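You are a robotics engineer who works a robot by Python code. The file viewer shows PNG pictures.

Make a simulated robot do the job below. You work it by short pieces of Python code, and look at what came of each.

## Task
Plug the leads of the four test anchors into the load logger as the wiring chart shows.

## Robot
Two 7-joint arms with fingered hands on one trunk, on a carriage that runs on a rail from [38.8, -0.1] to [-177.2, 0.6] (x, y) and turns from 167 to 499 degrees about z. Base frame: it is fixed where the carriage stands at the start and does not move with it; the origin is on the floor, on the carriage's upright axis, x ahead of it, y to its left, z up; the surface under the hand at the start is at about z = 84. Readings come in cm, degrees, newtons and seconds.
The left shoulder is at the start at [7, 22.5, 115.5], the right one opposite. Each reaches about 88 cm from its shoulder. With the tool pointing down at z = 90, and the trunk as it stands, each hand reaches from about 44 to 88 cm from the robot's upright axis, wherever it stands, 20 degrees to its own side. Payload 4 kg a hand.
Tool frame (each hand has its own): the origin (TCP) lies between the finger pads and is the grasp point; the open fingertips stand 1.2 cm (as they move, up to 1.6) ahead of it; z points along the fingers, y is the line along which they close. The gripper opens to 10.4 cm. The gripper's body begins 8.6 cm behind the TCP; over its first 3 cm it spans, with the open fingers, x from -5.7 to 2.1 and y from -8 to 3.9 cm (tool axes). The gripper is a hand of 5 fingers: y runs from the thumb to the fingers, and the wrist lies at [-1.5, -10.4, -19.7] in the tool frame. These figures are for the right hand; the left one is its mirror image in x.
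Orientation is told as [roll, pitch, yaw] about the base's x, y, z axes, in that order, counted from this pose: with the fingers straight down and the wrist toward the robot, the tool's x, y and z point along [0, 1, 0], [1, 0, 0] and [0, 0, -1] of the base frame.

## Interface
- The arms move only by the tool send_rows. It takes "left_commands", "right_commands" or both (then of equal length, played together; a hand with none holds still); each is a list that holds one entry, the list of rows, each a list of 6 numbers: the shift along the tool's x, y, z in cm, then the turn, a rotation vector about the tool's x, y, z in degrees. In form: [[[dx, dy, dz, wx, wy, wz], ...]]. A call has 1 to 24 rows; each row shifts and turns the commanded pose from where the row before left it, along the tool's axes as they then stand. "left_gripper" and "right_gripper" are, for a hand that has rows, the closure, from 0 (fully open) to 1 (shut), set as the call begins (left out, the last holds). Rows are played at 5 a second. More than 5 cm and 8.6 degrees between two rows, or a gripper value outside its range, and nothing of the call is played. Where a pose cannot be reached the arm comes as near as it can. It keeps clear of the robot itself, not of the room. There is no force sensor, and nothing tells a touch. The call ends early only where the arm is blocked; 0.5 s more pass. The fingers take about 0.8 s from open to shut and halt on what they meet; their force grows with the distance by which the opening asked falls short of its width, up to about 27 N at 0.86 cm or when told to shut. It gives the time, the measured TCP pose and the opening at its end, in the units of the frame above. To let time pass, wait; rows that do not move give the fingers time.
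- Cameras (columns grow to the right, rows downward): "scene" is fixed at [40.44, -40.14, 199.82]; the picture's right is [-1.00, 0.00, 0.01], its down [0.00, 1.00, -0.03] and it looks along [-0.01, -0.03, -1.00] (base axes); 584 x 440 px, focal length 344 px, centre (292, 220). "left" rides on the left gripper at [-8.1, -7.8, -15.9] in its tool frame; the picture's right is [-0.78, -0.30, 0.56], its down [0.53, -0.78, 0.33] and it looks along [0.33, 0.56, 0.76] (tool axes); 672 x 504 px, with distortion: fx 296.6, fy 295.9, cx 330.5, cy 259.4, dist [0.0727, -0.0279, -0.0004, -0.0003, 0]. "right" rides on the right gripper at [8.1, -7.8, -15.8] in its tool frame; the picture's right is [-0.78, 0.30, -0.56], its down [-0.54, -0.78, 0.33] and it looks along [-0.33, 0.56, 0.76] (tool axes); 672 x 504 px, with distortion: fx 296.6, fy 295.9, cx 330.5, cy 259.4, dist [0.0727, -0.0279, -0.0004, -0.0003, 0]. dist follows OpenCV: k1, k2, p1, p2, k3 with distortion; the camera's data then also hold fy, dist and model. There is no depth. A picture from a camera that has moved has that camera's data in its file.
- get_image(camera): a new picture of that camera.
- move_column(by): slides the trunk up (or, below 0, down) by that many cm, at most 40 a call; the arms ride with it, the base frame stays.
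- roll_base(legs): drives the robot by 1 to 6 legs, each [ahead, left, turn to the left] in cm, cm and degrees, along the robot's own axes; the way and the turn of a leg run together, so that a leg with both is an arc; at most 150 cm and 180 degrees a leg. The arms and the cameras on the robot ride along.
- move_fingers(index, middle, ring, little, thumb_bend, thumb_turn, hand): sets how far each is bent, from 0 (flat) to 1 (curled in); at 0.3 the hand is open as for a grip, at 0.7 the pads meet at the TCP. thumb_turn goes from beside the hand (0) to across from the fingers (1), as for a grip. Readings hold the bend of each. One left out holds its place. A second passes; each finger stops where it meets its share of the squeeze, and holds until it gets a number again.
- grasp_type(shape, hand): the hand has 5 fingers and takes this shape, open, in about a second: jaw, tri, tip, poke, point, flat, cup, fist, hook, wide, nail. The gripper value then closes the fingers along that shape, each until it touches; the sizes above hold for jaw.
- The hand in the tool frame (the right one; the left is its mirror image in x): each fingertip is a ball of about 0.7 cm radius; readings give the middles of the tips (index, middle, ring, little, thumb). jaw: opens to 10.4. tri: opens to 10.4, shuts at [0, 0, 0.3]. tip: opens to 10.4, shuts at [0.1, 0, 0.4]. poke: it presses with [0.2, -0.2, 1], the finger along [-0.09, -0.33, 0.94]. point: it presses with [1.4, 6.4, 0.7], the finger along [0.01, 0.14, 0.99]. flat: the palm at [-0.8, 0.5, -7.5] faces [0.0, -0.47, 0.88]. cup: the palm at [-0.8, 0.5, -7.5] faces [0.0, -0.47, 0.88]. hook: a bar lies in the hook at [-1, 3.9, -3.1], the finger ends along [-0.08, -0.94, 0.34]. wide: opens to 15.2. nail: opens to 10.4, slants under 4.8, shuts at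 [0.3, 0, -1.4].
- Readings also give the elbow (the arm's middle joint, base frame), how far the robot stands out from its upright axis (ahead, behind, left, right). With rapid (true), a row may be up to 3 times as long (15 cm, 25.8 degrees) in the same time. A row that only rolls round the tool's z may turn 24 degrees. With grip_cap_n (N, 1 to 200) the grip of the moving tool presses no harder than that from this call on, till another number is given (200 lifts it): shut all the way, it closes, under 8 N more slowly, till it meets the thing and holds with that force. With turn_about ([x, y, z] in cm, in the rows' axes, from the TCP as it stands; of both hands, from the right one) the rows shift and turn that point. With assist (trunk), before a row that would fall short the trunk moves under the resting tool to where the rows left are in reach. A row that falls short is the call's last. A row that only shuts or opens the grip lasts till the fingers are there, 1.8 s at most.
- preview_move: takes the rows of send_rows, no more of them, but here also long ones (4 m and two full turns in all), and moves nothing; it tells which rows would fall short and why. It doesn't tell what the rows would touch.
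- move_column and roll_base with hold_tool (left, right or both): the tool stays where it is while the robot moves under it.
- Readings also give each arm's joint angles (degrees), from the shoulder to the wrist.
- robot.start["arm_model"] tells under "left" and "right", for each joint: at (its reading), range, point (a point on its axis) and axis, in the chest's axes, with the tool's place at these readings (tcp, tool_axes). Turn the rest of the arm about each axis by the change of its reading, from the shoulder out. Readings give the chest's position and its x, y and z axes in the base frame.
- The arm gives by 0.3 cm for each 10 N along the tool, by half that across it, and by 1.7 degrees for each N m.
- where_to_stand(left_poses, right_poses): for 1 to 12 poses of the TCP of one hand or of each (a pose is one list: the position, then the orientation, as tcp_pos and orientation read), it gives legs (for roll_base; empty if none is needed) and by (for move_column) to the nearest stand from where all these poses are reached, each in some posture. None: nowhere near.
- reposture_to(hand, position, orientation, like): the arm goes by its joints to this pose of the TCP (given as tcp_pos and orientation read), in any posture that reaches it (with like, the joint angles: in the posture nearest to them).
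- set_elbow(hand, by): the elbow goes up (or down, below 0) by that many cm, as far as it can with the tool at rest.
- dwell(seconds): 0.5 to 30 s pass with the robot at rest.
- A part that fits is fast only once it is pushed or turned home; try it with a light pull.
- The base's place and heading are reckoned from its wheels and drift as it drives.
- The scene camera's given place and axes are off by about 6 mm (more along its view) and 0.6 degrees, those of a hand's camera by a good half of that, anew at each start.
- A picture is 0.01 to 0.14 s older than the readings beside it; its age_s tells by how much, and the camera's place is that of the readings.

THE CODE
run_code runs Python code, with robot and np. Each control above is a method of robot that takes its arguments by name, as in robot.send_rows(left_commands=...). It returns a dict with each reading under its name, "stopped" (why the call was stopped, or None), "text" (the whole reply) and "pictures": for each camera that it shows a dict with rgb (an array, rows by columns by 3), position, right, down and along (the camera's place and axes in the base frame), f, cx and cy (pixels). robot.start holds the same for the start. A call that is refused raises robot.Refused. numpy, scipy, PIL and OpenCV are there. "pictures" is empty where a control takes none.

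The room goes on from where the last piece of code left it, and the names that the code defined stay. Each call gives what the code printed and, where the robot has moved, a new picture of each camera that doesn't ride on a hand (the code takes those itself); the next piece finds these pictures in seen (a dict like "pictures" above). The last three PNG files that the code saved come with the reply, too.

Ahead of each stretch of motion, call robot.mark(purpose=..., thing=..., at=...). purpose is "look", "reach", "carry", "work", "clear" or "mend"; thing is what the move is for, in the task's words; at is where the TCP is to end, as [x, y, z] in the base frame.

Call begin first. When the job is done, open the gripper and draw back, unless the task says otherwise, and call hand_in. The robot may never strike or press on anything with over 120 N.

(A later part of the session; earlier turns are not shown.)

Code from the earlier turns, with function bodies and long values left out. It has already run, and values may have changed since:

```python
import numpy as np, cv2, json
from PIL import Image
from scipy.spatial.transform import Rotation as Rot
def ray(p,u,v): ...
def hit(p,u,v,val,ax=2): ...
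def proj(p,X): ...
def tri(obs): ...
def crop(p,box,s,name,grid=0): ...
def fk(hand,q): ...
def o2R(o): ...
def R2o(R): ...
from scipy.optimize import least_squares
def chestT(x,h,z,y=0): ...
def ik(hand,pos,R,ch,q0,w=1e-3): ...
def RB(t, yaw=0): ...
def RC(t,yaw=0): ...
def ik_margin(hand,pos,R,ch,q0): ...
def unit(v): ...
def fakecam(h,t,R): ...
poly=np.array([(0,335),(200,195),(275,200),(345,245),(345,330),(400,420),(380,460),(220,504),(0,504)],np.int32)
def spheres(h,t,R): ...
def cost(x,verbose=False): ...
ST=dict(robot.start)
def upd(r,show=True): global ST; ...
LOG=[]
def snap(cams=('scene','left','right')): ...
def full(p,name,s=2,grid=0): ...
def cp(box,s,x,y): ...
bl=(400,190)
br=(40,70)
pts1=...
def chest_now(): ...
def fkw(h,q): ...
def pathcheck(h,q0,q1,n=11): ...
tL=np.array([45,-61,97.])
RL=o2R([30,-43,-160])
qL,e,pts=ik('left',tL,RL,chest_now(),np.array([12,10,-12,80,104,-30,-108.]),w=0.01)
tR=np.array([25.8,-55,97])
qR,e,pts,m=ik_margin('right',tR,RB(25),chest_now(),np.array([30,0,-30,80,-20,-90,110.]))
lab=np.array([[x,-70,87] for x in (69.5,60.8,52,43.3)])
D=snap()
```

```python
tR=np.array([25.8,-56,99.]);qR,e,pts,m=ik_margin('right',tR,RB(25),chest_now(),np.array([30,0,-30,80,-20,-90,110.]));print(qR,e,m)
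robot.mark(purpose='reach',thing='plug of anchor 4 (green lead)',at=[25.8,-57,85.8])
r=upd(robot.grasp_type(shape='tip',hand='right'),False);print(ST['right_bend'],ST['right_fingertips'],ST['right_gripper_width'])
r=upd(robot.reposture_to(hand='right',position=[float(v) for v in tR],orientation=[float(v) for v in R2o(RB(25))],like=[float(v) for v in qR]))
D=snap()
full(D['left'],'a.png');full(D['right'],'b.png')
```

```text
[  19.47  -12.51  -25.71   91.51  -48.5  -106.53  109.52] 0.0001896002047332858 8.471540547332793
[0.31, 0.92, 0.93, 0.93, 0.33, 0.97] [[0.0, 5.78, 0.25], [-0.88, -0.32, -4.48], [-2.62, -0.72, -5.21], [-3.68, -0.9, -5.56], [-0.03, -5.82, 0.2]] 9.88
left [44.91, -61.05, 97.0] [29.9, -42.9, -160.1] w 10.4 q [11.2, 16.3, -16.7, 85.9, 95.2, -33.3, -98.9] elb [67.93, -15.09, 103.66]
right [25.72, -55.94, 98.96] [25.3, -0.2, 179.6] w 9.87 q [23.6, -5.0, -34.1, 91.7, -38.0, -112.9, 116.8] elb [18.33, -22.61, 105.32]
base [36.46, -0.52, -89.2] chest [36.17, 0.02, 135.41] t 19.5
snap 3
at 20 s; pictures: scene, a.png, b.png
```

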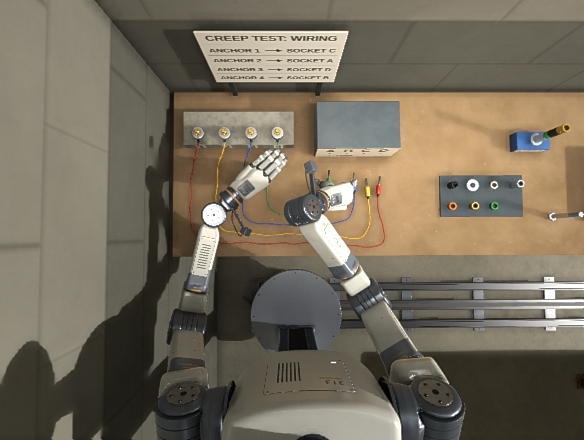

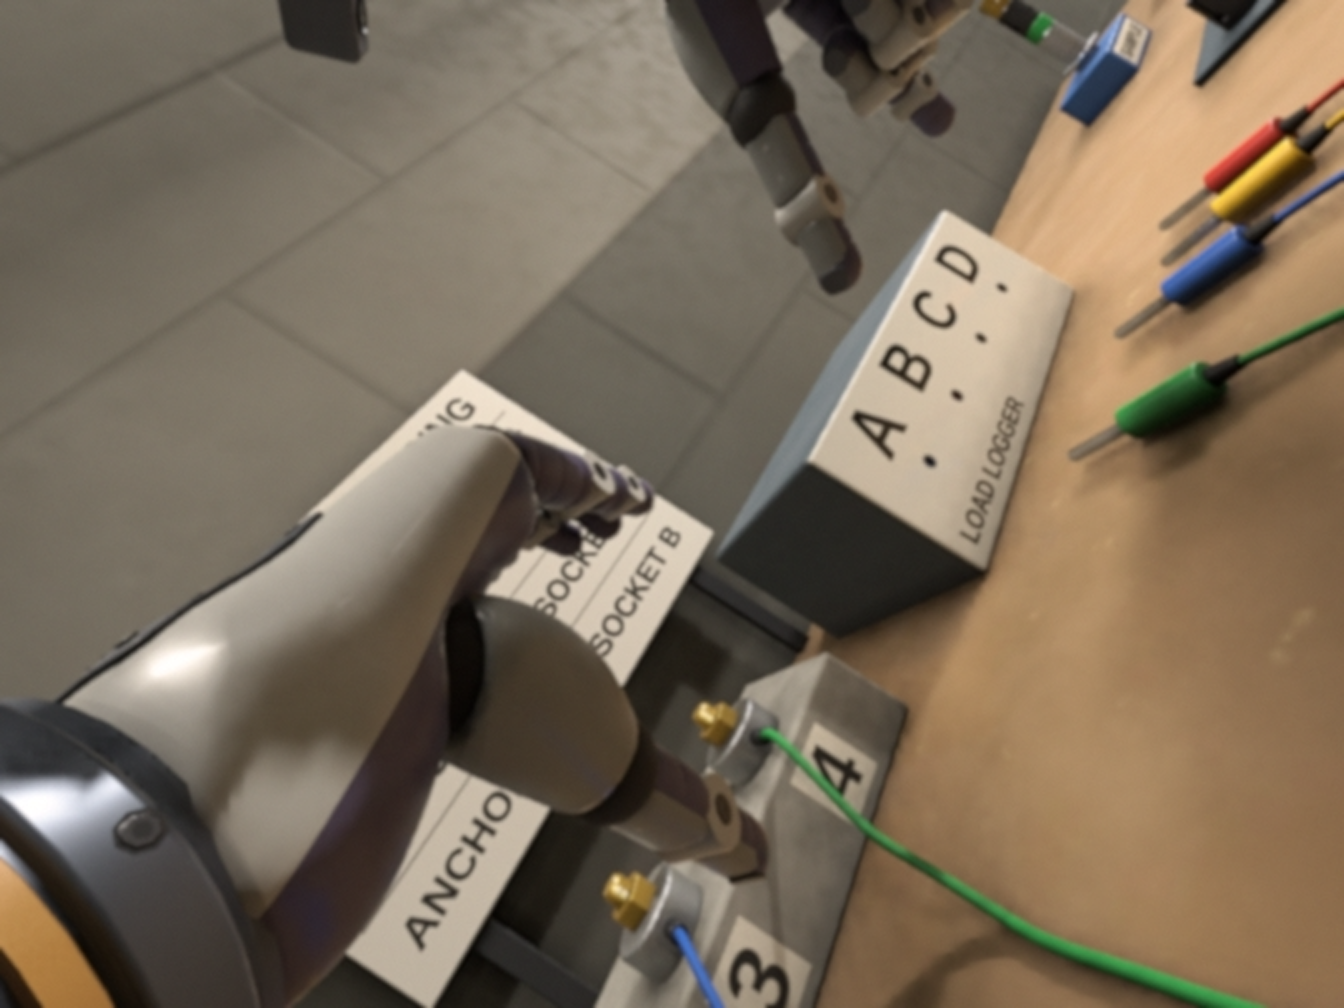

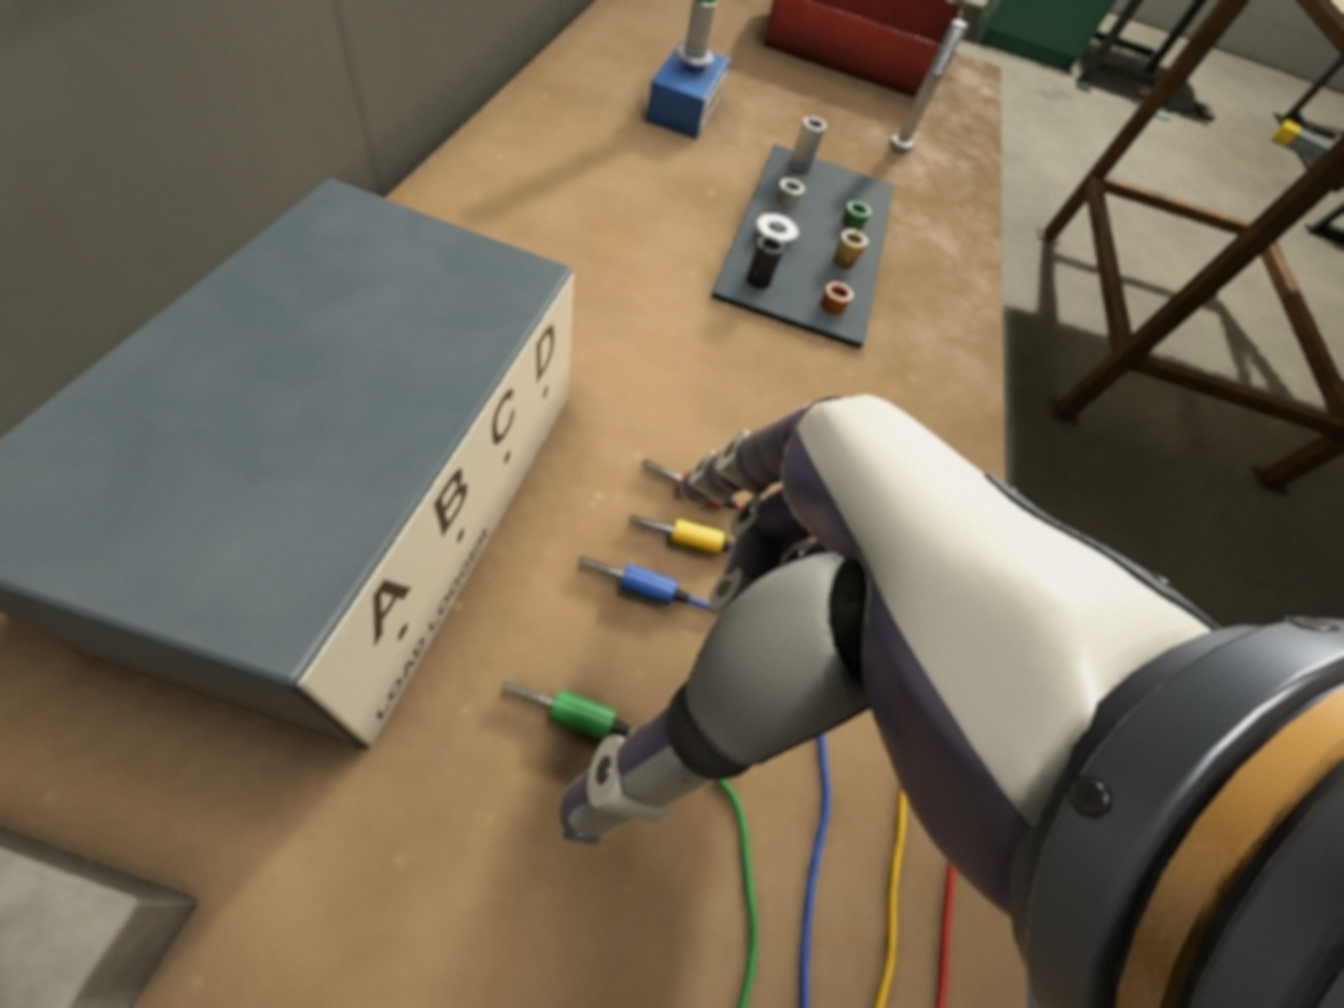

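```python
crop(D['left'],(390,90,560,330),5,'a.png',10);crop(D['right'],(130,120,380,390),5,'b.png',10);crop(D['left'],(520,30,672,250),6,'c.png',10)
```

```text
at 20 s; pictures: a.png, b.png, c.png
```

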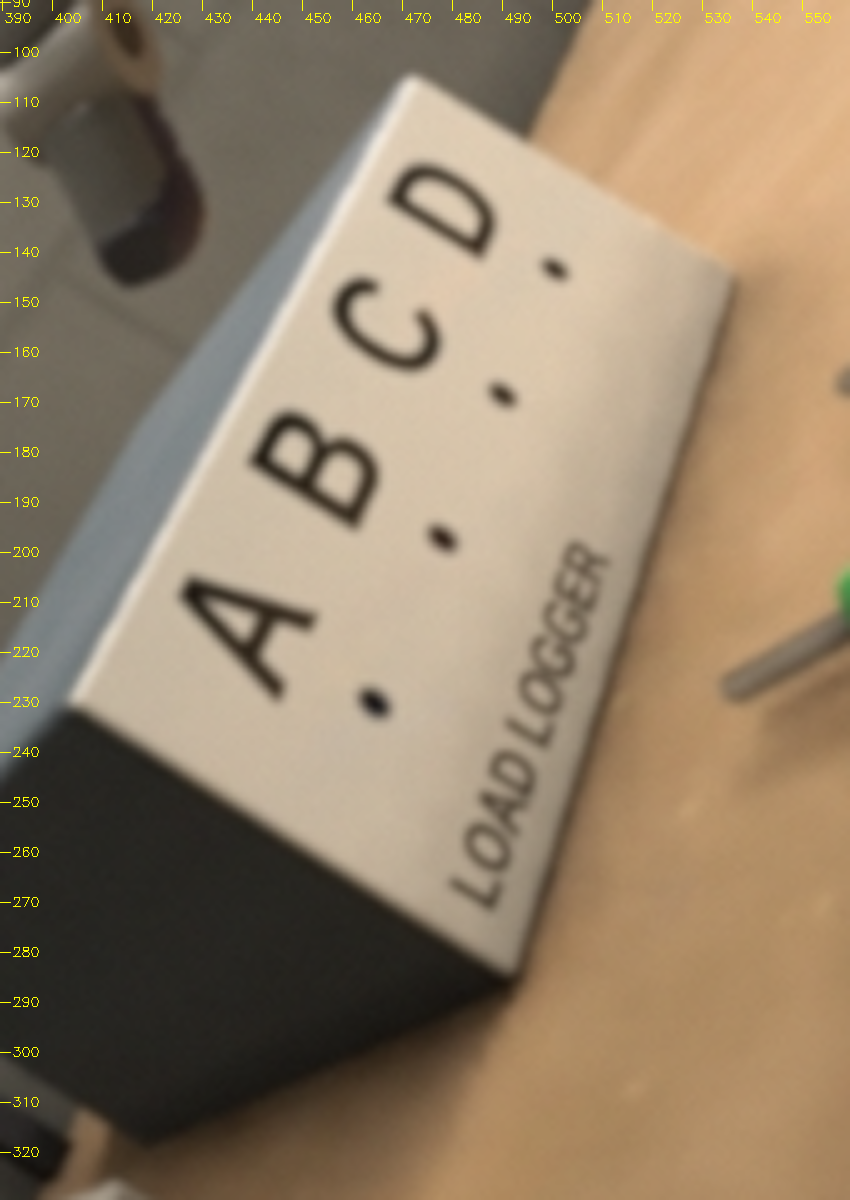

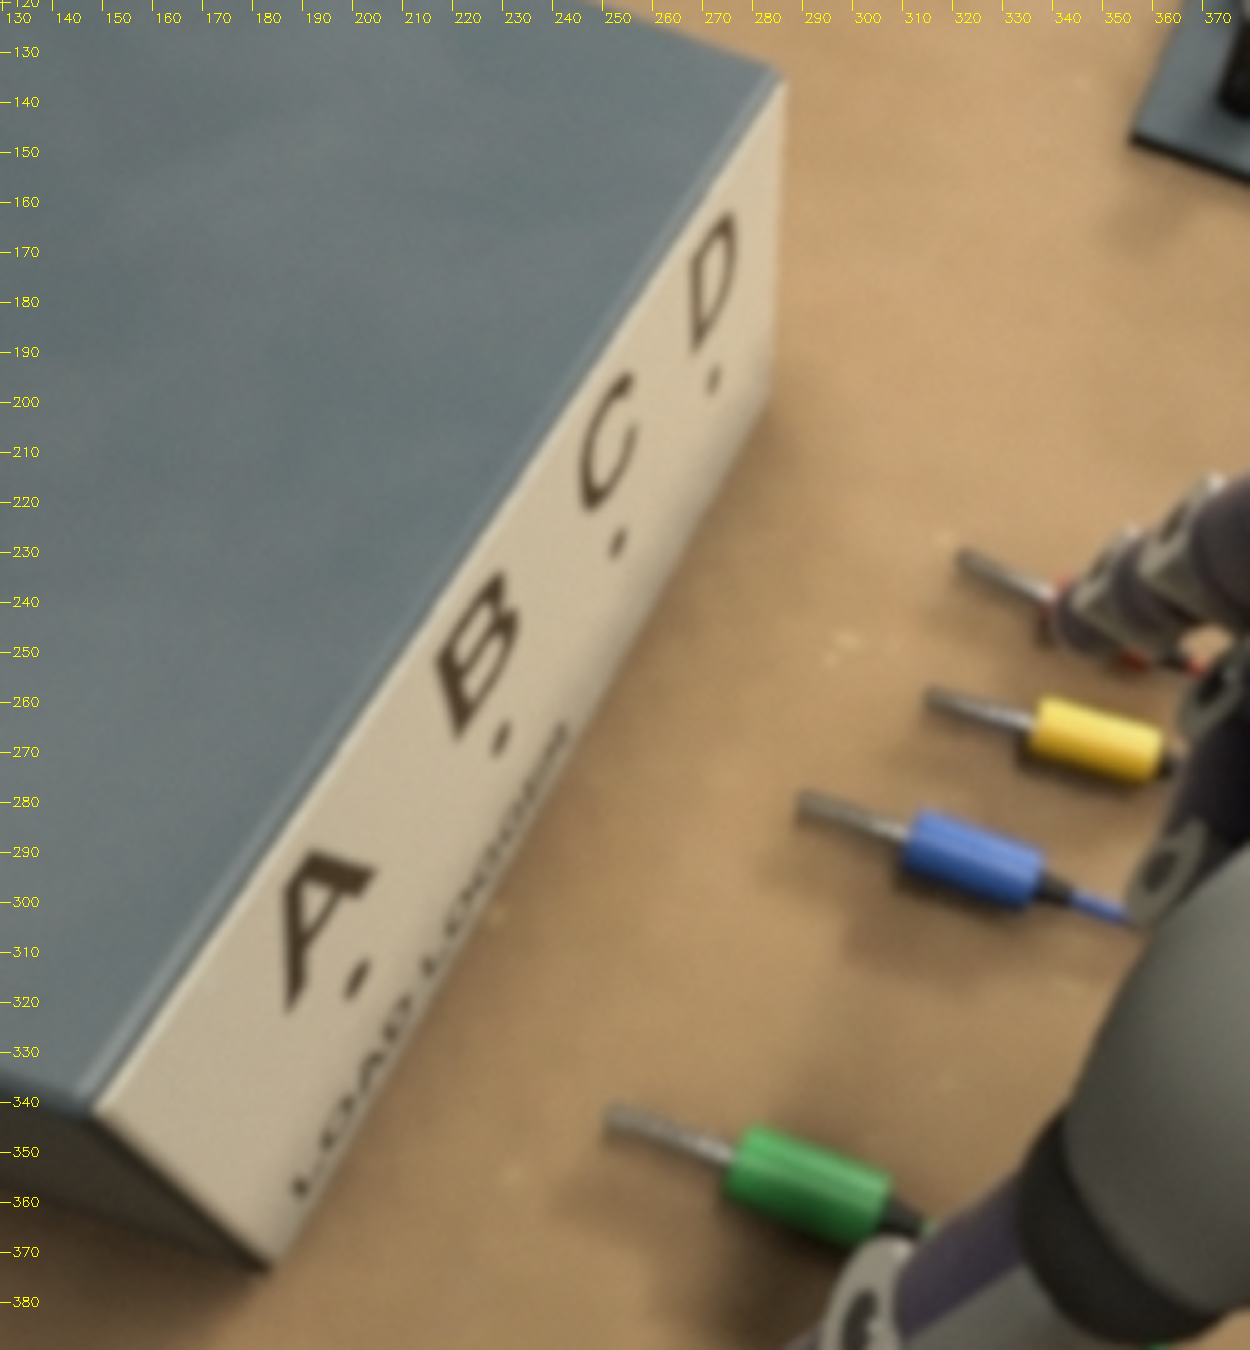

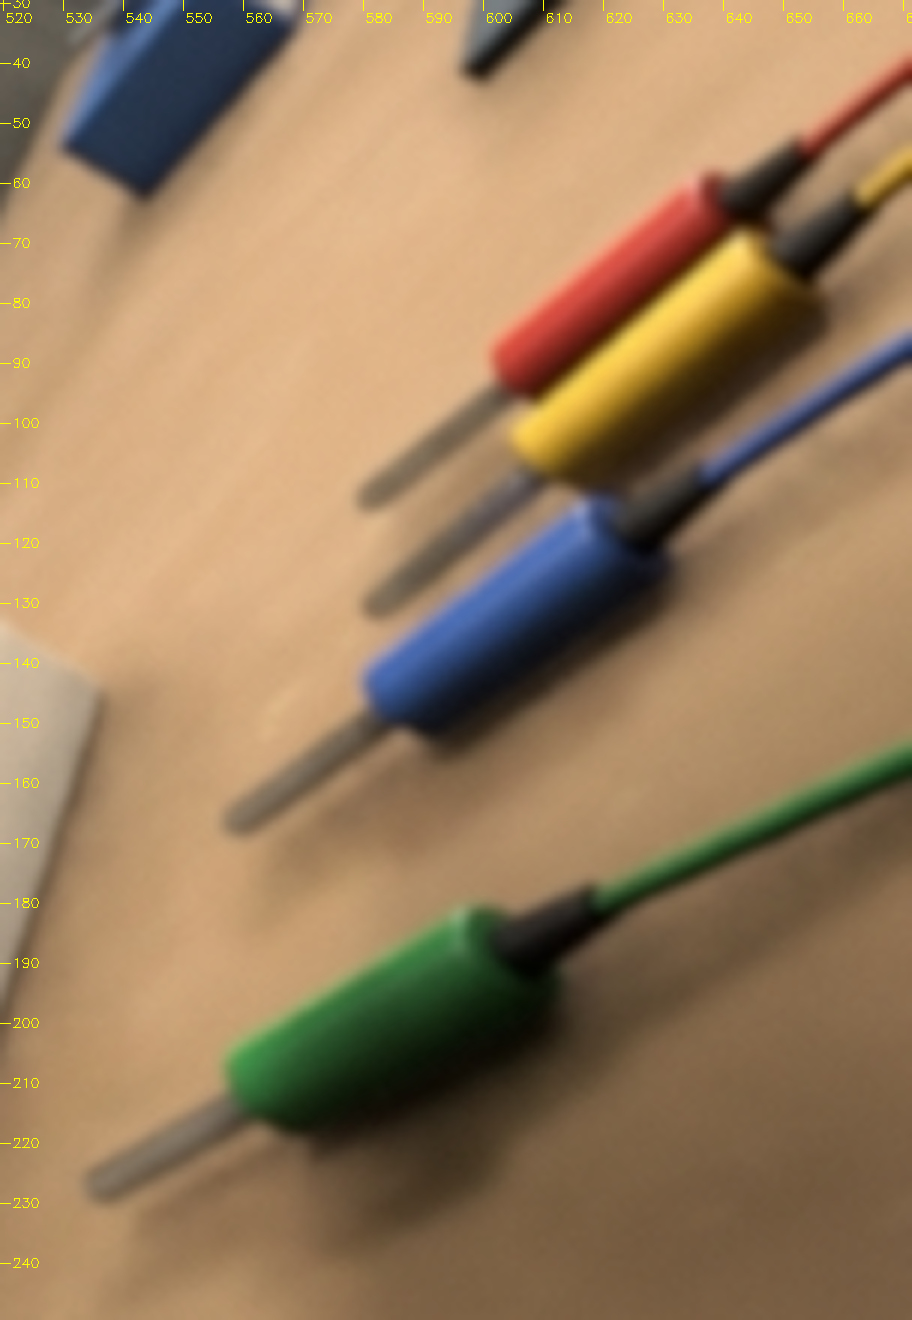

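```python
def blob(p,u,v,r=6):
    g=p['rgb'].astype(float).mean(2)
    for it in range(2):
        x0,y0=int(round(u)),int(round(v));w=g[y0-r:y0+r+1,x0-r:x0+r+1]
        bg=np.percentile(w,65);d=bg-w;m=d[r-2:r+3,r-2:r+3].max();d=np.maximum(0,d-0.3*m)
        n,lb=cv2.connectedComponents((d>0).astype(np.uint8));iy,ix=np.unravel_index(np.argmax(d[r-2:r+3,r-2:r+3]),(5,5));d=d*(lb==lb[iy+r-2,ix+r-2])
        yy,xx=np.mgrid[-r:r+1,-r:r+1];u=x0+(d*xx).sum()/d.sum();v=y0+(d*yy).sum()/d.sum()
    return u,v
OBS=[] # (snap,cam,name,u,v,sigma)
def add(i,c,box,s,d,sig=0.6):
    for k,(x,y) in d.items():
        u,v=cp(box,s,x,y);sg=sig
        if k in 'ABCD': u,v=blob(LOG[i][c],u,v,4 if i==1 or c=='scene' else 7);sg=0.25 if c!='scene' else 0.6
        OBS.append((i,c,k,u,v,sg))
add(1,'left',bl,6,{k:v[0] for k,v in pts1.items()},0.8);add(1,'right',br,6,{k:v[1] for k,v in pts1.items()},0.8)
add(3,'left',(390,90),5,dict(A=(374,702),B=(442,538),C=(502,395),D=(554,269),TL=(67,706),TR=(409,70),BL=(518,983),BR=(741,273)))
add(3,'right',(130,120),5,dict(A=(356,980),B=(502,739),C=(617,544),D=(713,380),TL=(91,1110),TR=(788,78),BL=(275,1266),BR=(771,395),gt=(604,1115),bt=(795,802),yt=(925,697),rt=(955,556),br=(1038,883)))
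add(3,'left',(520,30),6,dict(gt=(88,1192),bt=(224,828),yt=(363,613),rt=(358,505)))
add(3,'left',(520,30),6,dict(tray1=(466,70),blk=(146,200)),1.2)
add(3,'right',(0,0),2,dict(tray1=(712,293),blk=(697,135),KR=(331,179)),1.0)
add(1,'right',(0,0),2,dict(tray1=(484,560)),1.0)
add(2,'scene',(170,90),5,dict(gt=(794,399),bt=(919,411),yt=(980,440),rt=(1050,430),TL=(737,293),TR=(1154,290),KL=(734,58),KR=(1146,56),BL=(724,333),BR=(1106,331),gr=(795,492),br=(921,505),yr=(988,533),rr=(1041,521)),0.5)
def corr(p,x):
    M=np.stack([p['right'],p['down'],p['along']],1);M2=M@Rot.from_rotvec(np.radians(x[3:6])).as_matrix()
    d=dict(p);d.update(position=np.array(p['position'])+M@x[:3],right=M2[:,0],down=M2[:,1],along=M2[:,2]);return d
def logger_pts(L):
    x,y,z,yaw,sp,w,ht,hb,dep=L;Rz=Rot.from_euler('z',yaw,degrees=True).as_matrix()
    loc=dict(A=(1.5*sp,0,0),B=(.5*sp,0,0),C=(-.5*sp,0,0),D=(-1.5*sp,0,0),TL=(w,0,ht),TR=(-w,0,ht),BL=(w,0,-hb),BR=(-w,0,-hb),KL=(w,-dep,ht),KR=(-w,-dep,ht))
    return {k:np.array([x,y,z])+Rz@np.array(v) for k,v in loc.items()}
FIXED={}
def BA(verbose=True):
    names=sorted({o[2] for o in OBS}-set(logger_pts(np.ones(9)))-set(FIXED))
    ims=sorted({(o[0],o[1]) for o in OBS if o[1]!='scene'})
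    X0=[tri([(LOG[o[0]][o[1]],o[3],o[4]) for o in OBS if o[2]==n])[0] for n in names]
    x0=np.r_[np.zeros(18),[17.8,-66.4,90,0,5.5,12.7,6,5.5,14.5],np.ravel(X0),np.zeros(6*len(ims))]
    def un(x):
        C=dict(left=x[:6],right=x[6:12],scene=x[12:18]);Pt=logger_pts(x[18:27]);Pt.update({n:x[27+3*i:30+3*i] for i,n in enumerate(names)});Pt.update(FIXED)
        o=27+3*len(names);N={k:x[o+6*i:o+6*i+6] for i,k in enumerate(ims)};return C,Pt,N
    def f(x):
        C,Pt,N=un(x);cams={}
        r=[]
        for i,c,k,u,v,sg in OBS:
            if (i,c) not in cams: cams[i,c]=corr(LOG[i][c],C[c]+N.get((i,c),0))
            r+=list((proj(cams[i,c],Pt[k])[0]-[u,v])/sg)
        return np.r_[r,x[:12]/np.tile([.25]*3+[.25]*3,2),x[12:18]/[1,1,1.2,.8,.8,1],np.ravel([n/[.05,.05,.05,.08,.08,.08] for n in N.values()])]
    s=least_squares(f,x0,loss='soft_l1',f_scale=2)
    C,Pt,N=un(s.x);cov=np.linalg.inv(s.jac.T@s.jac);sd=np.sqrt(np.diag(cov))
    if verbose:
        print('cost',s.cost,len(OBS));print(C);print('logger',s.x[18:27],'sd',sd[18:27])
        for k,v in Pt.items(): print(k,v)
        for o,r in zip(OBS,s.fun[:2*len(OBS)].reshape(-1,2)):
            if np.abs(r).max()>2: print('res',o[:3],r*o[5])
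    return C,Pt,N,s.x[18:27]
CC,PT,NN,LG=BA()
```

```text
cost 287.44372114341996 81
{'left': array([ 0.38, -0.31, -0.01,  0.17, -0.1 ,  0.4 ]), 'right': array([ 0.05,  0.36, -0.27, -0.38, -0.19,  0.04]), 'scene': array([ 0.7 , -0.01,  0.51,  0.52,  0.34,  0.03])}
logger [ 17.77 -66.73  88.72   0.41   5.6   12.84   5.89   4.79  14.79] sd [0.13 0.1  0.21 0.19 0.02 0.05 0.05 0.05 0.09]
A [ 26.17 -66.67  88.72]
B [ 20.57 -66.71  88.72]
C [ 14.97 -66.75  88.72]
D [  9.37 -66.79  88.72]
TL [ 30.62 -66.64  94.61]
TR [  4.93 -66.82  94.61]
BL [ 30.62 -66.64  83.92]
BR [  4.93 -66.82  83.92]
KL [ 30.72 -81.42  94.61]
KR [  5.04 -81.6   94.61]
blk [-30.57 -70.9   85.77]
br [ 17.47 -54.92  84.69]
bt [ 17.53 -61.19  84.61]
gr [ 25.99 -55.92  84.48]
gt [ 25.97 -62.11  84.6 ]
rr [  9.44 -53.74  84.48]
rt [  8.74 -59.96  84.57]
tray1 [-11.66 -60.03  84.27]
yr [ 12.96 -53.07  84.47]
yt [ 13.5  -59.25  84.63]
res (1, 'left', 'A') [-2.84 -5.39]
res (1, 'left', 'B') [-2.84 -5.55]
res (1, 'left', 'C') [3.61 2.74]
res (1, 'left', 'D') [5.08 2.35]
res (3, 'left', 'TL') [ 0.07 -1.51]
res (3, 'right', 'BL') [0.35 1.2 ]
res (3, 'left', 'blk') [ 0.25 -7.45]
res (3, 'right', 'blk') [-17.25   0.31]
at 20 s; pictures: none, as the robot has not moved
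```

```python
OBS=[o for o in OBS if o[2]!='blk' and not(o[0]==1 and o[1]=='left' and o[2] in 'ABCD')]
for k in 'ABCD': OBS.append((1,'left',k,*cp(bl,6,*pts1[k][0]),0.4))
CC,PT,NN,LG=BA()
def cam(i,c): return corr(LOG[i][c],CC[c]+NN.get((i,c),0))
def pose(st,h='right'): return np.array(st[h+'_tcp_pos']),o2R(st[h+'_orientation'])
def tips(st,h='right'):
    t,R=pose(st,h);return t+np.array(st[h+'_fingertips'])@R.T
def over(p,box,s,name,circles=(),segs=(),grid=10):
    crop(p,box,s,name,grid);im=np.array(Image.open(name))
    f=lambda uv:tuple(int(round(((uv[j]-box[j]+.5)*s-.5)*16)) for j in(0,1))
    for X,r in circles:
        d=unit(X-p['position']);a=unit(np.cross(d,[.3,.1,1]));b=np.cross(d,a)
        th=np.linspace(0,2*np.pi,40);uv=proj(p,X+r*(np.outer(np.cos(th),a)+np.outer(np.sin(th),b)))
        cv2.polylines(im,[np.array([f(q) for q in uv],np.int32)],True,(0,255,255),1,cv2.LINE_AA,4)
    for L in segs:
        uv=proj(p,np.array(L));cv2.polylines(im,[np.array([f(q) for q in uv],np.int32)],False,(255,0,255),1,cv2.LINE_AA,4)
    Image.fromarray(im).save(name)
T=tips(LOG[3]['st'])
over(cam(3,'left'),(370,10,500,160),7,'a.png',[(T[0],.7),(T[4],.7)])
over(cam(3,'right'),(260,200,400,430),5,'b.png',[(T[0],.7),(T[4],.7)])
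```

```text
cost 28.81547862337539 79
{'left': array([ 0.2 , -0.31,  0.01,  0.13,  0.  ,  0.27]), 'right': array([-0.05,  0.31, -0.39, -0.44, -0.07,  0.21]), 'scene': array([ 0.69, -0.1 ,  0.36,  0.52,  0.32,  0.2 ])}
logger [ 17.76 -66.78  88.79   0.16   5.61  12.85   5.9    4.81  14.79] sd [0.13 0.09 0.2  0.19 0.02 0.05 0.05 0.05 0.09]
A [ 26.17 -66.76  88.79]
B [ 20.56 -66.77  88.79]
C [ 14.96 -66.79  88.79]
D [  9.35 -66.8   88.79]
TL [ 30.6  -66.74  94.69]
TR [  4.91 -66.81  94.69]
BL [ 30.6  -66.74  83.98]
BR [  4.91 -66.81  83.98]
KL [ 30.64 -81.54  94.69]
KR [  4.95 -81.61  94.69]
br [ 17.47 -54.96  84.73]
bt [ 17.52 -61.23  84.68]
gr [ 25.97 -55.96  84.61]
gt [ 25.96 -62.17  84.66]
rr [  9.44 -53.76  84.62]
rt [  8.74 -59.97  84.65]
tray1 [-11.63 -59.98  84.38]
yr [ 12.95 -53.09  84.62]
yt [ 13.5  -59.28  84.71]
res (3, 'left', 'TL') [ 0.07 -1.53]
at 20 s; pictures: a.png, b.png
```

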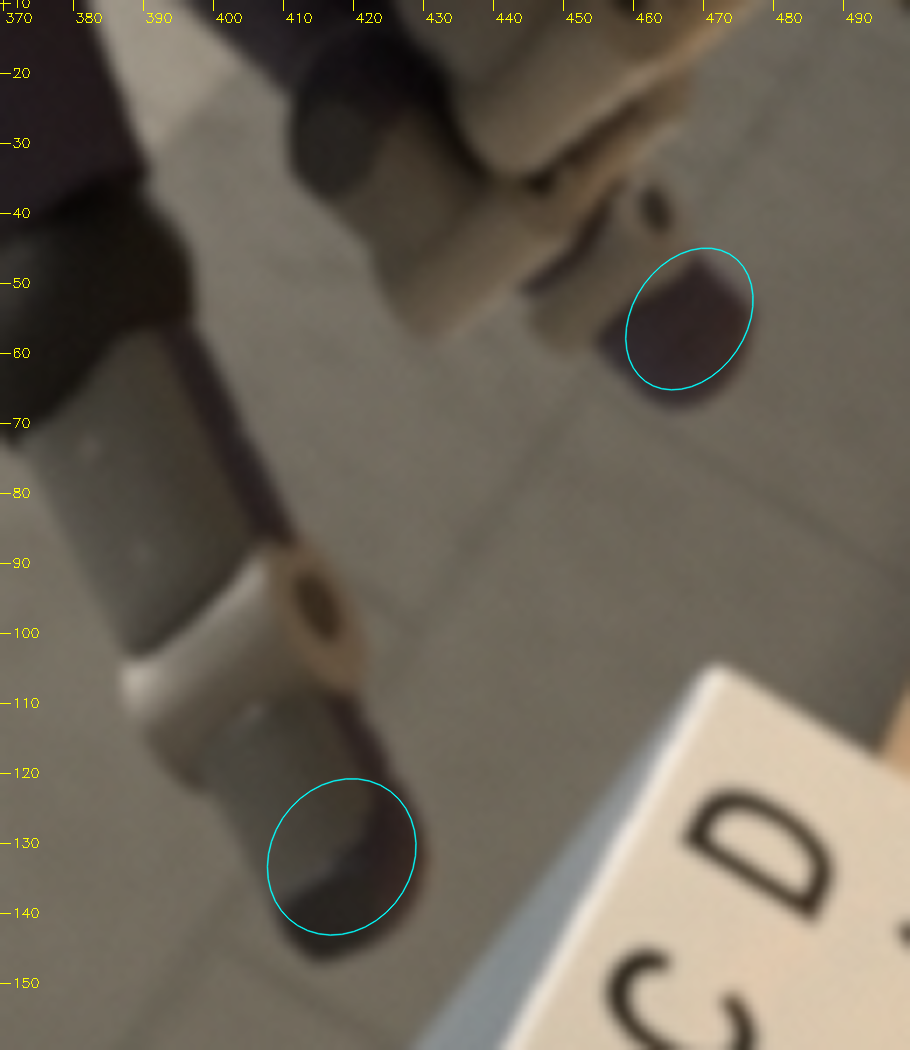

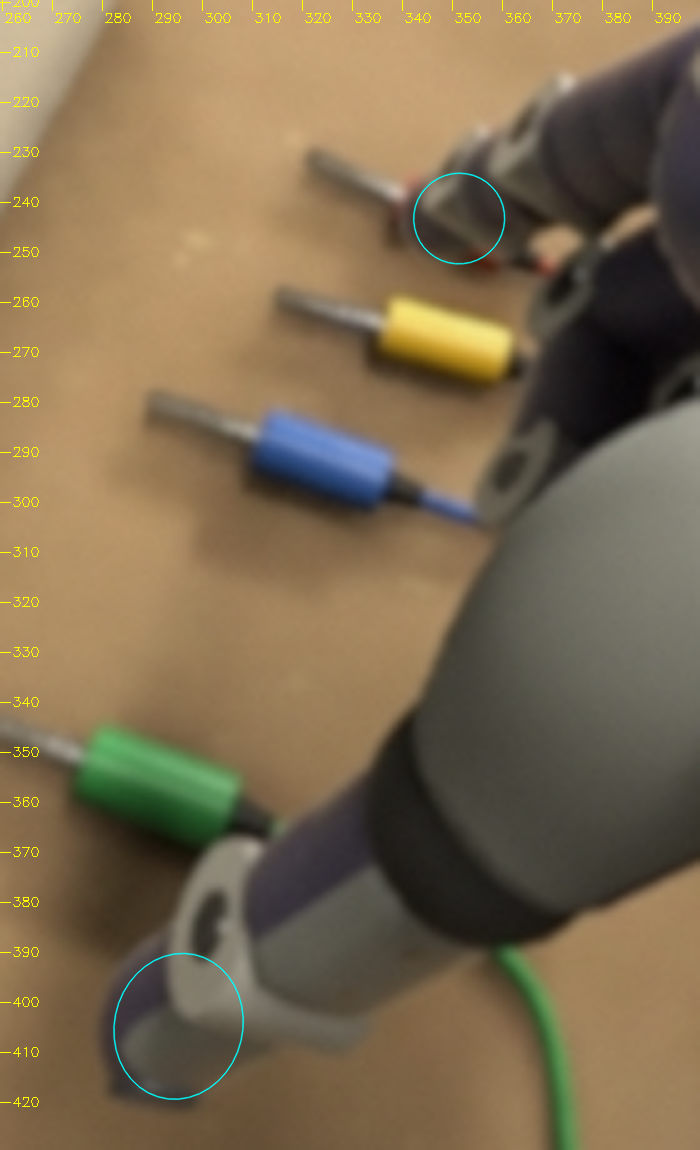

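```python
def mkrows(t0,R0_,wps):
    rows=[];t,R=np.array(t0,float),R0_
    for t1,R1 in wps:
        rows.append([float(v) for v in np.r_[R.T@(t1-t),np.degrees(Rot.from_matrix(R.T@R1).as_rotvec())]]);t,R=np.array(t1,float),R1
    return rows
def lin(t0,R0_,t1,R1,n,ease=True):
    w=Rot.from_matrix(R0_.T@R1).as_rotvec();out=[]
    for i in range(1,n+1):
        s=i/n
        if ease: s=0.5*s+0.5*(1-np.cos(np.pi*s))/2
        out.append((np.array(t0)*(1-s)+np.array(t1)*s,R0_@Rot.from_rotvec(w*s).as_matrix()))
    return out
def spline(t0,R0_,vias,t1,R1,n):
    from scipy.interpolate import PchipInterpolator
    Pn=np.array([t0,*vias,t1],float);L=np.r_[0,np.cumsum(np.linalg.norm(np.diff(Pn,axis=0),axis=1))];f=PchipInterpolator(L/L[-1],Pn)
    w=Rot.from_matrix(R0_.T@R1).as_rotvec();out=[]
    for i in range(1,n+1):
        s=i/n;s=0.5*s+0.5*(1-np.cos(np.pi*s))/2
        out.append((f(s),R0_@Rot.from_rotvec(w*s).as_matrix()))
    return out
def play(wps,grip=None,h='right',preview=False,**kw):
    t,R=pose(ST,h);rows=mkrows(t,R,wps);a={h+'_commands':[rows]}
    if preview: print(robot.preview_move(**a)['text']);return
    if grip is not None: a[h+'_gripper']=grip
    r=upd(robot.send_rows(**a,**kw),False)
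    print(h,ST[h+'_tcp_pos'],ST[h+'_orientation'],'w',ST[h+'_gripper_width'],'q',ST[h+'_joint angles'],'tips',ST[h+'_fingertips'][0],ST[h+'_fingertips'][4],'err',np.array(ST[h+'_tcp_pos'])-wps[-1][0])
    return r
def goto(t1,R1,n,grip=None,**kw):
    t,R=pose(ST,kw.get('h','right'));return play(lin(t,R,np.array(t1,float),R1,n),grip,**kw)
# reach checks for the sockets
t,R=pose(ST)
for x in (26.2,20.6,9.4):
    play(lin(t,R,[26,-57.5,85.1],RB(25),4)+lin([26,-57.5,85.1],RB(25),[x,-61,88.8],RB(25),5)+lin([x,-61,88.8],RB(25),[x,-65,88.8],RB(25),2),preview=True)
goto([25.97,-57.5,87.0],RB(25),7,grip=0.7)
D=snap(('left','right'));i=len(LOG)-1;T=tips(ST)
over(cam(i,'left'),(480,110,672,280),6,'a.png',[(T[0],.7),(T[4],.7)],[[PT['gt'],PT['gr']]])
over(cam(i,'right'),(220,250,400,400),7,'b.png',[(T[0],.7),(T[4],.7)],[[PT['gt'],PT['gr']]]);full(D['right'],'c.png')
```

```text
every row is in reach
right fingertips at the last pose, as now bent (base frame): [[20.6, -65.1, 88.6], [26.7, -62.2, 92.7], [27.0, -60.4, 92.7], [27.2, -59.2, 92.9], [32.4, -65.1, 88.6]]
every row is in reach
right fingertips at the last pose, as now bent (base frame): [[15.0, -65.2, 88.6], [21.1, -62.3, 92.7], [21.4, -60.5, 92.7], [21.6, -59.2, 92.9], [26.8, -65.1, 88.6]]
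every row is in reach
right fingertips at the last pose, as now bent (base frame): [[3.8, -65.3, 88.5], [10.0, -62.4, 92.6], [10.3, -60.6, 92.7], [10.4, -59.3, 92.9], [15.6, -65.2, 88.6]]
right [26.17, -57.47, 87.09] [24.6, 0.1, -179.7] w 2.66 q [25.2, -1.2, -41.9, 72.1, -27.2, -99.3, 134.3] tips [-0.04, 2.2, 0.47] [0.07, -2.28, 0.33] err [0.2  0.03 0.09]
snap 4
at 21 s; pictures: scene, a.png, b.png, c.png
```

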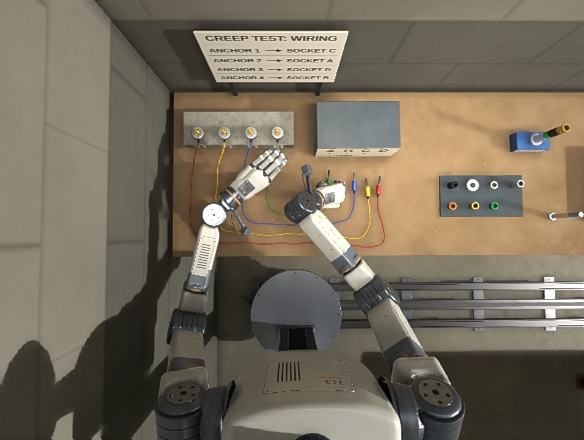

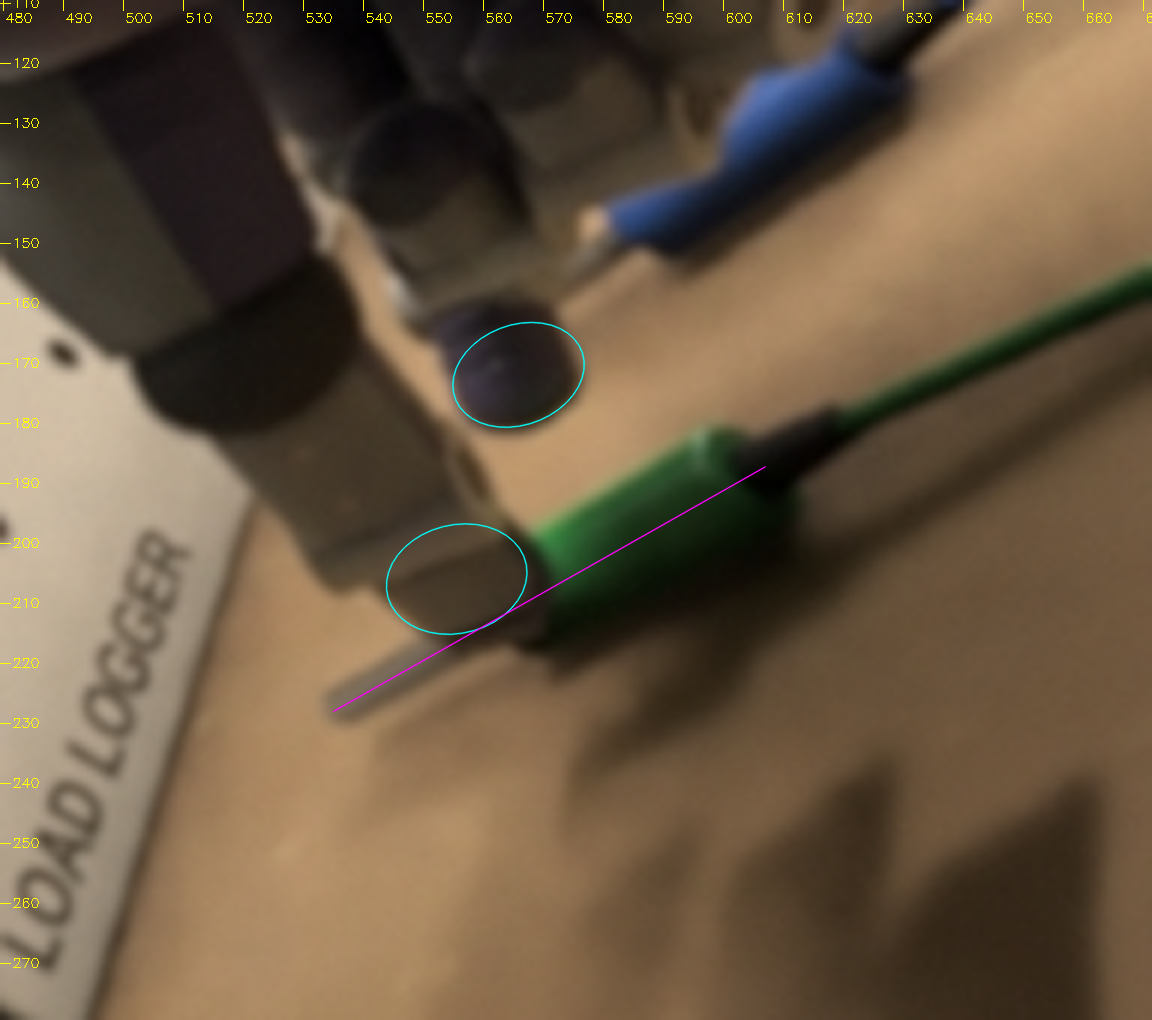

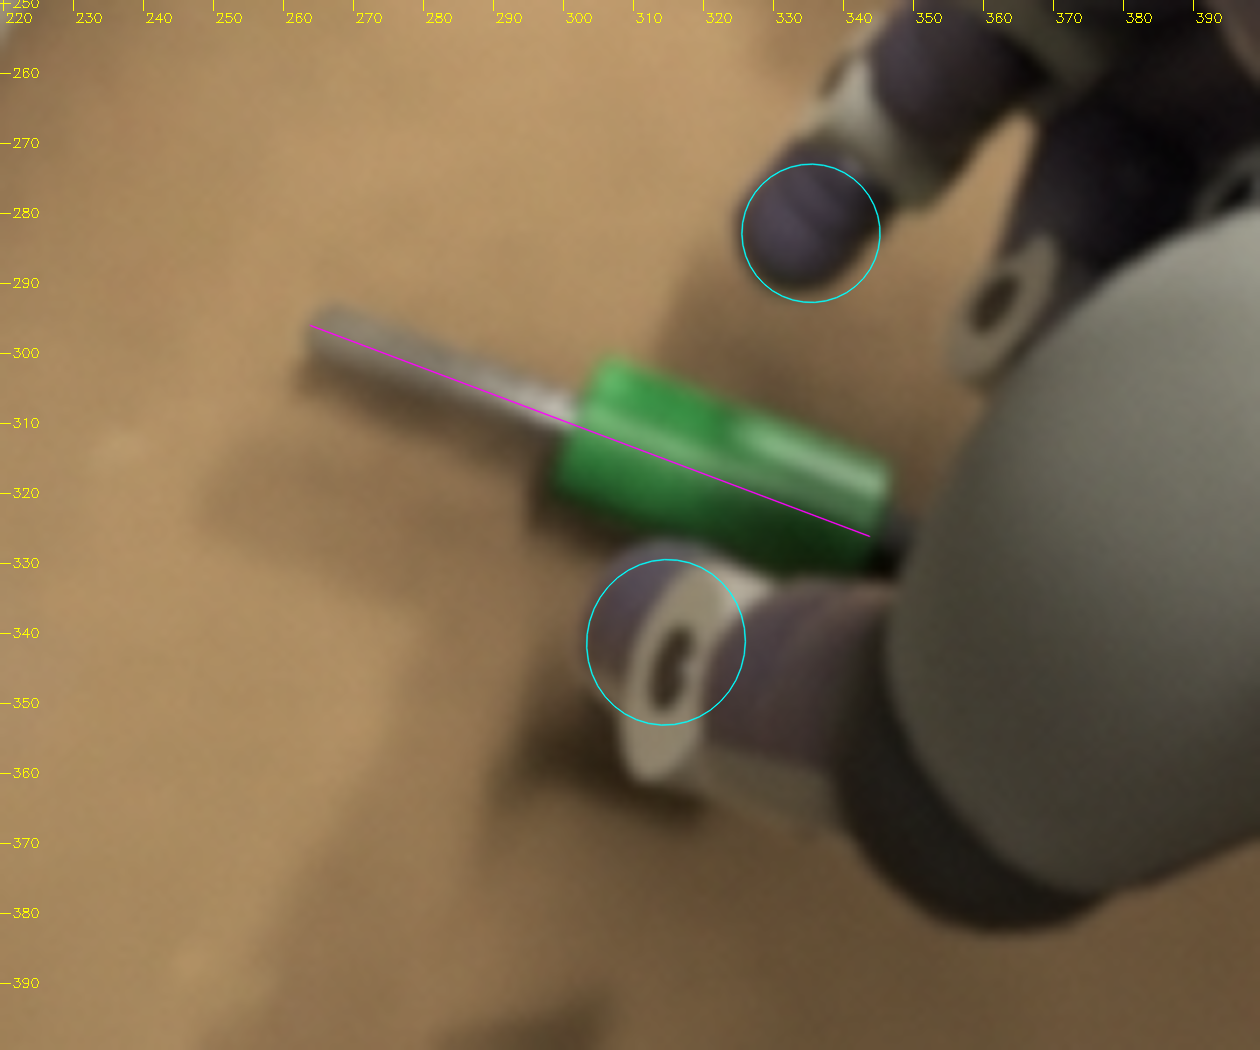

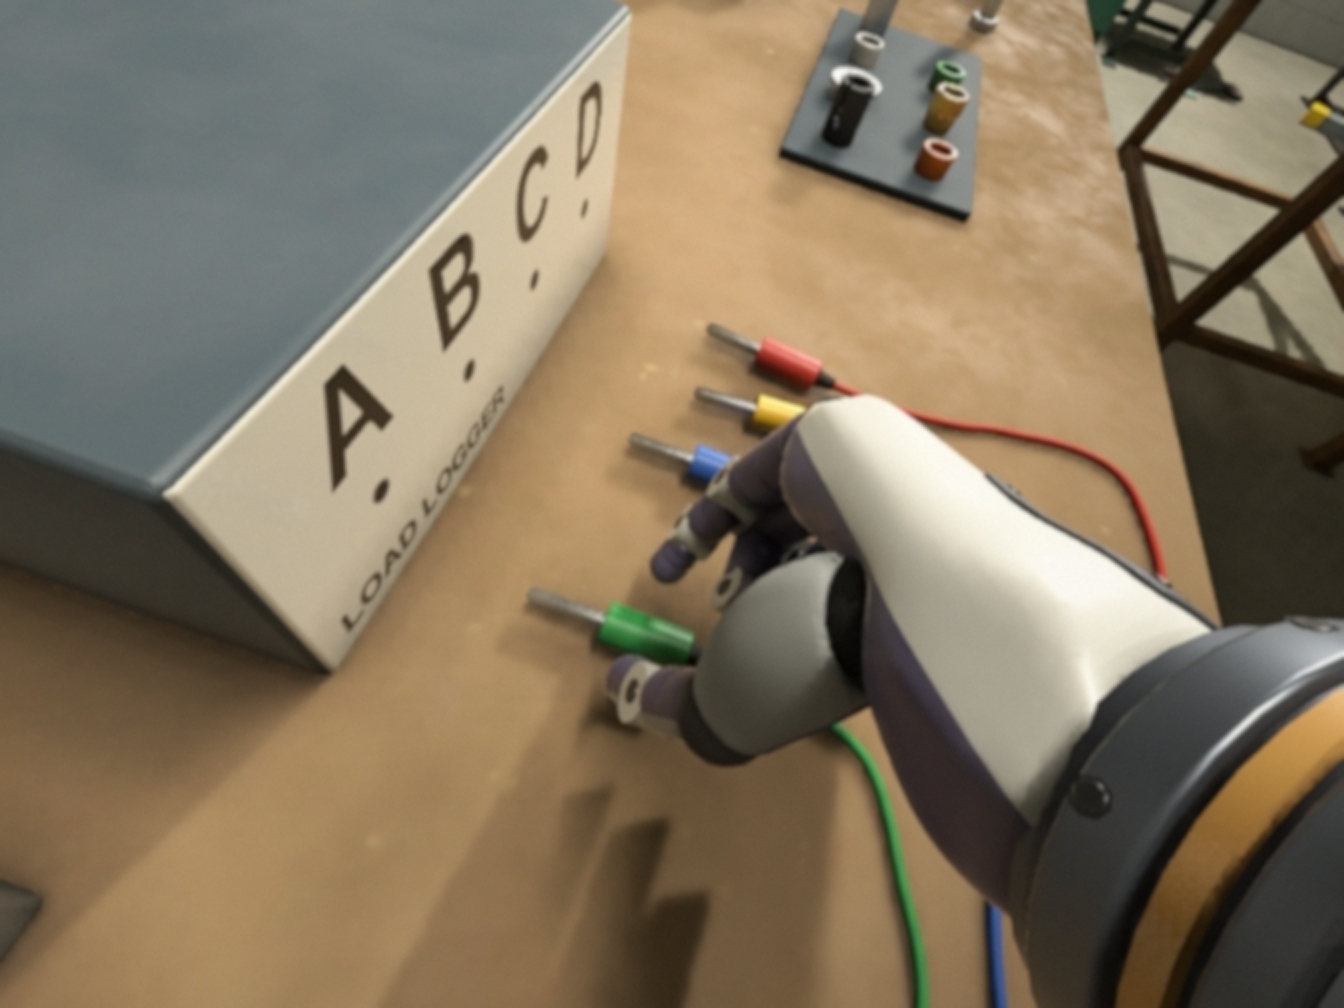

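```python
# track the commanded pose
def apply(t,R,rows):
    for r in rows: t=t+R@np.array(r[:3]);R=R@Rot.from_rotvec(np.radians(r[3:])).as_matrix()
    return t,R
t3,R3=pose(LOG[3]['st']);CMD={'right':apply(tR,RB(25),mkrows(t3,R3,lin(t3,R3,np.array([25.97,-57.5,87.0]),RB(25),7))),'left':(np.array([45,-61,97.]),o2R([30,-43,-160]))}
print(CMD['right'][0],R2o(CMD['right'][1]))
def play(wps,grip=None,h='right',preview=False,**kw):
    t,R=CMD[h];rows=mkrows(t,R,wps);a={h+'_commands':[rows]}
    if preview: print(robot.preview_move(**a)['text']);return
    if grip is not None: a[h+'_gripper']=grip
    r=upd(robot.send_rows(**a,**kw),False);CMD[h]=(np.array(wps[-1][0],float),wps[-1][1])
    print(h,ST[h+'_tcp_pos'],ST[h+'_orientation'],'w',ST[h+'_gripper_width'],'q',ST[h+'_joint angles'],'tips',ST[h+'_fingertips'][0],ST[h+'_fingertips'][4],'err',np.array(ST[h+'_tcp_pos'])-wps[-1][0])
    return r
def goto(t1,R1,n,grip=None,**kw):
    t,R=CMD[kw.get('h','right')];return play(lin(t,R,np.array(t1,float),R1,n),grip,**kw)
def addsock(i,c,ks):
    for k in ks:
        u,v=proj(cam(i,c),PT[k])[0];u2,v2=blob(LOG[i][c],u,v,8);print(k,round(u2-u,2),round(v2-v,2));OBS.append((i,c,k,u2,v2,0.25))
addsock(4,'right','ABCD')
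add(4,'right',(220,250),7,dict(gt=(306,325)))
add(4,'right',(0,0),2,dict(tray1=(780,151),BL=(331,669),TL=(164,494),bt=(628,438),yt=(695,392),rt=(707,327),rr=(819,376)),1.0)
CC,PT,NN,LG=BA()
# rectified face
def rect(p,k,half=1.0,s=200):
    g=(np.arange(int(2*half*s))+.5)/s-half;X=np.array([[PT[k][0]-a,PT[k][1],PT[k][2]-b] for b in g for a in g]);uv=proj(p,X).astype(np.float32).reshape(len(g),len(g),2)
    return cv2.remap(p['rgb'],uv[...,0],uv[...,1],cv2.INTER_CUBIC)
im=np.vstack([np.hstack([rect(cam(4,'right'),k) for k in 'AB']),np.hstack([rect(cam(3,'left'),k) for k in 'AB'])]).copy()
for a in(200,600):
    for b in(200,600): cv2.circle(im,(a,b),60,(0,255,255),1)
Image.fromarray(im).save('a.png')
```

```text
[ 26.1  -57.5   87.03] [  24.7    0.2 -179.6]
A -0.03 0.54
B -0.12 -0.06
C -0.02 -0.35
D -0.17 -0.66
cost 35.883474830973626 91
{'left': array([ 0.24, -0.33,  0.05,  0.14,  0.01,  0.3 ]), 'right': array([-0.05,  0.22, -0.34, -0.56, -0.07,  0.2 ]), 'scene': array([ 0.73, -0.12,  0.45,  0.52,  0.33,  0.23])}
logger [ 17.72 -66.78  88.78   0.15   5.61  12.83   5.9    4.78  14.77] sd [0.12 0.09 0.19 0.18 0.02 0.04 0.04 0.05 0.09]
A [ 26.13 -66.76  88.78]
B [ 20.52 -66.77  88.78]
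C [ 14.92 -66.79  88.78]
D [  9.31 -66.8   88.78]
TL [ 30.55 -66.75  94.68]
TR [  4.89 -66.81  94.68]
BL [ 30.55 -66.75  84.  ]
BR [  4.89 -66.81  84.  ]
KL [ 30.59 -81.52  94.68]
KR [  4.93 -81.59  94.68]
br [ 17.44 -54.96  84.74]
bt [ 17.49 -61.24  84.67]
gr [ 25.93 -55.97  84.62]
gt [ 25.92 -62.2   84.65]
rr [  9.43 -53.73  84.7 ]
rt [  8.72 -59.97  84.64]
tray1 [-11.65 -60.01  84.26]
yr [ 12.93 -53.1   84.63]
yt [ 13.47 -59.28  84.7 ]
res (3, 'left', 'TL') [ 0.08 -1.58]
res (4, 'right', 'BL') [1.92 2.55]
at 21 s; pictures: a.png
```

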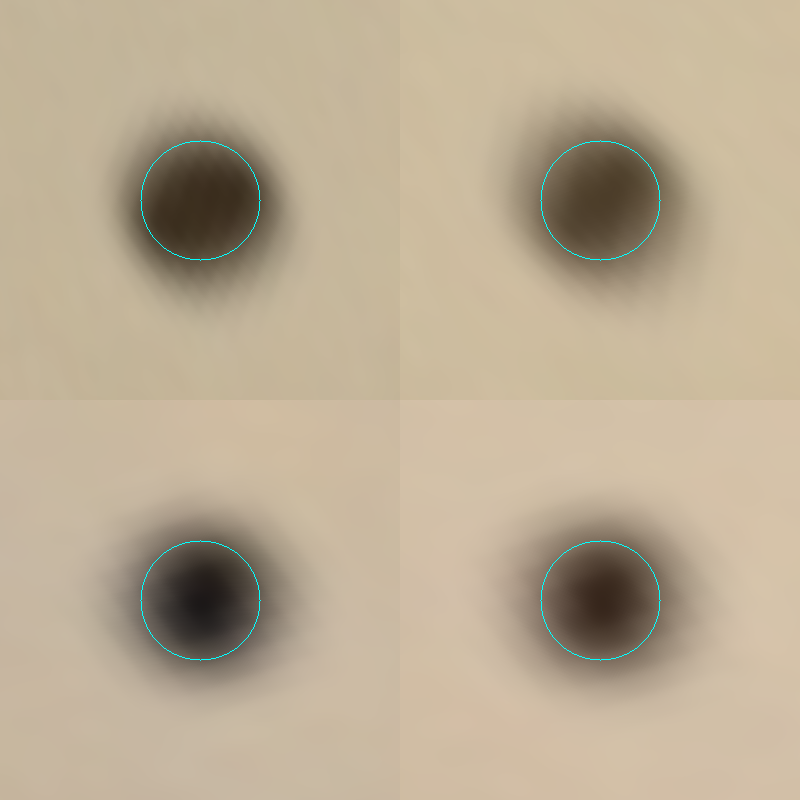

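```python
goto([25.87,-57.55,85.15],RB(25),4)
print(ST['right_bend'])
goto([25.87,-57.55,85.15],RB(25),1,grip=1.0,grip_cap_n=20)
print(ST['right_bend'])
D=snap(('left','right'));i=len(LOG)-1;T=tips(ST);print(T[[0,4]])
over(cam(i,'left'),(500,130,672,280),6,'a.png',[(T[0],.7),(T[4],.7)],[[PT['gt'],PT['gr']]])
over(cam(i,'right'),(220,250,400,400),7,'b.png',[(T[0],.7),(T[4],.7)],[[PT['gt'],PT['gr']]])
```

```text
right [26.01, -57.7, 85.27] [25.0, 0.2, -179.8] w 3.01 q [24.8, -1.5, -41.9, 68.9, -27.7, -96.1, 136.2] tips [-0.04, 2.2, 0.47] [0.07, -2.39, 0.3] err [ 0.14 -0.15  0.12]
[0.58, 0.93, 0.95, 0.96, 0.58, 1.0]
right [25.99, -57.71, 85.3] [25.0, 0.1, -179.8] w 1.46 q [24.8, -1.5, -41.9, 68.9, -27.8, -96.2, 136.2] tips [0.01, 1.51, 0.48] [0.03, -1.66, 0.32] err [ 0.12 -0.16  0.15]
[0.62, 0.93, 0.95, 0.96, 0.63, 1.0]
snap 5
[[ 24.48 -57.93  84.87]
 [ 27.65 -57.87  85.03]]
at 23 s; pictures: scene, a.png, b.png
```

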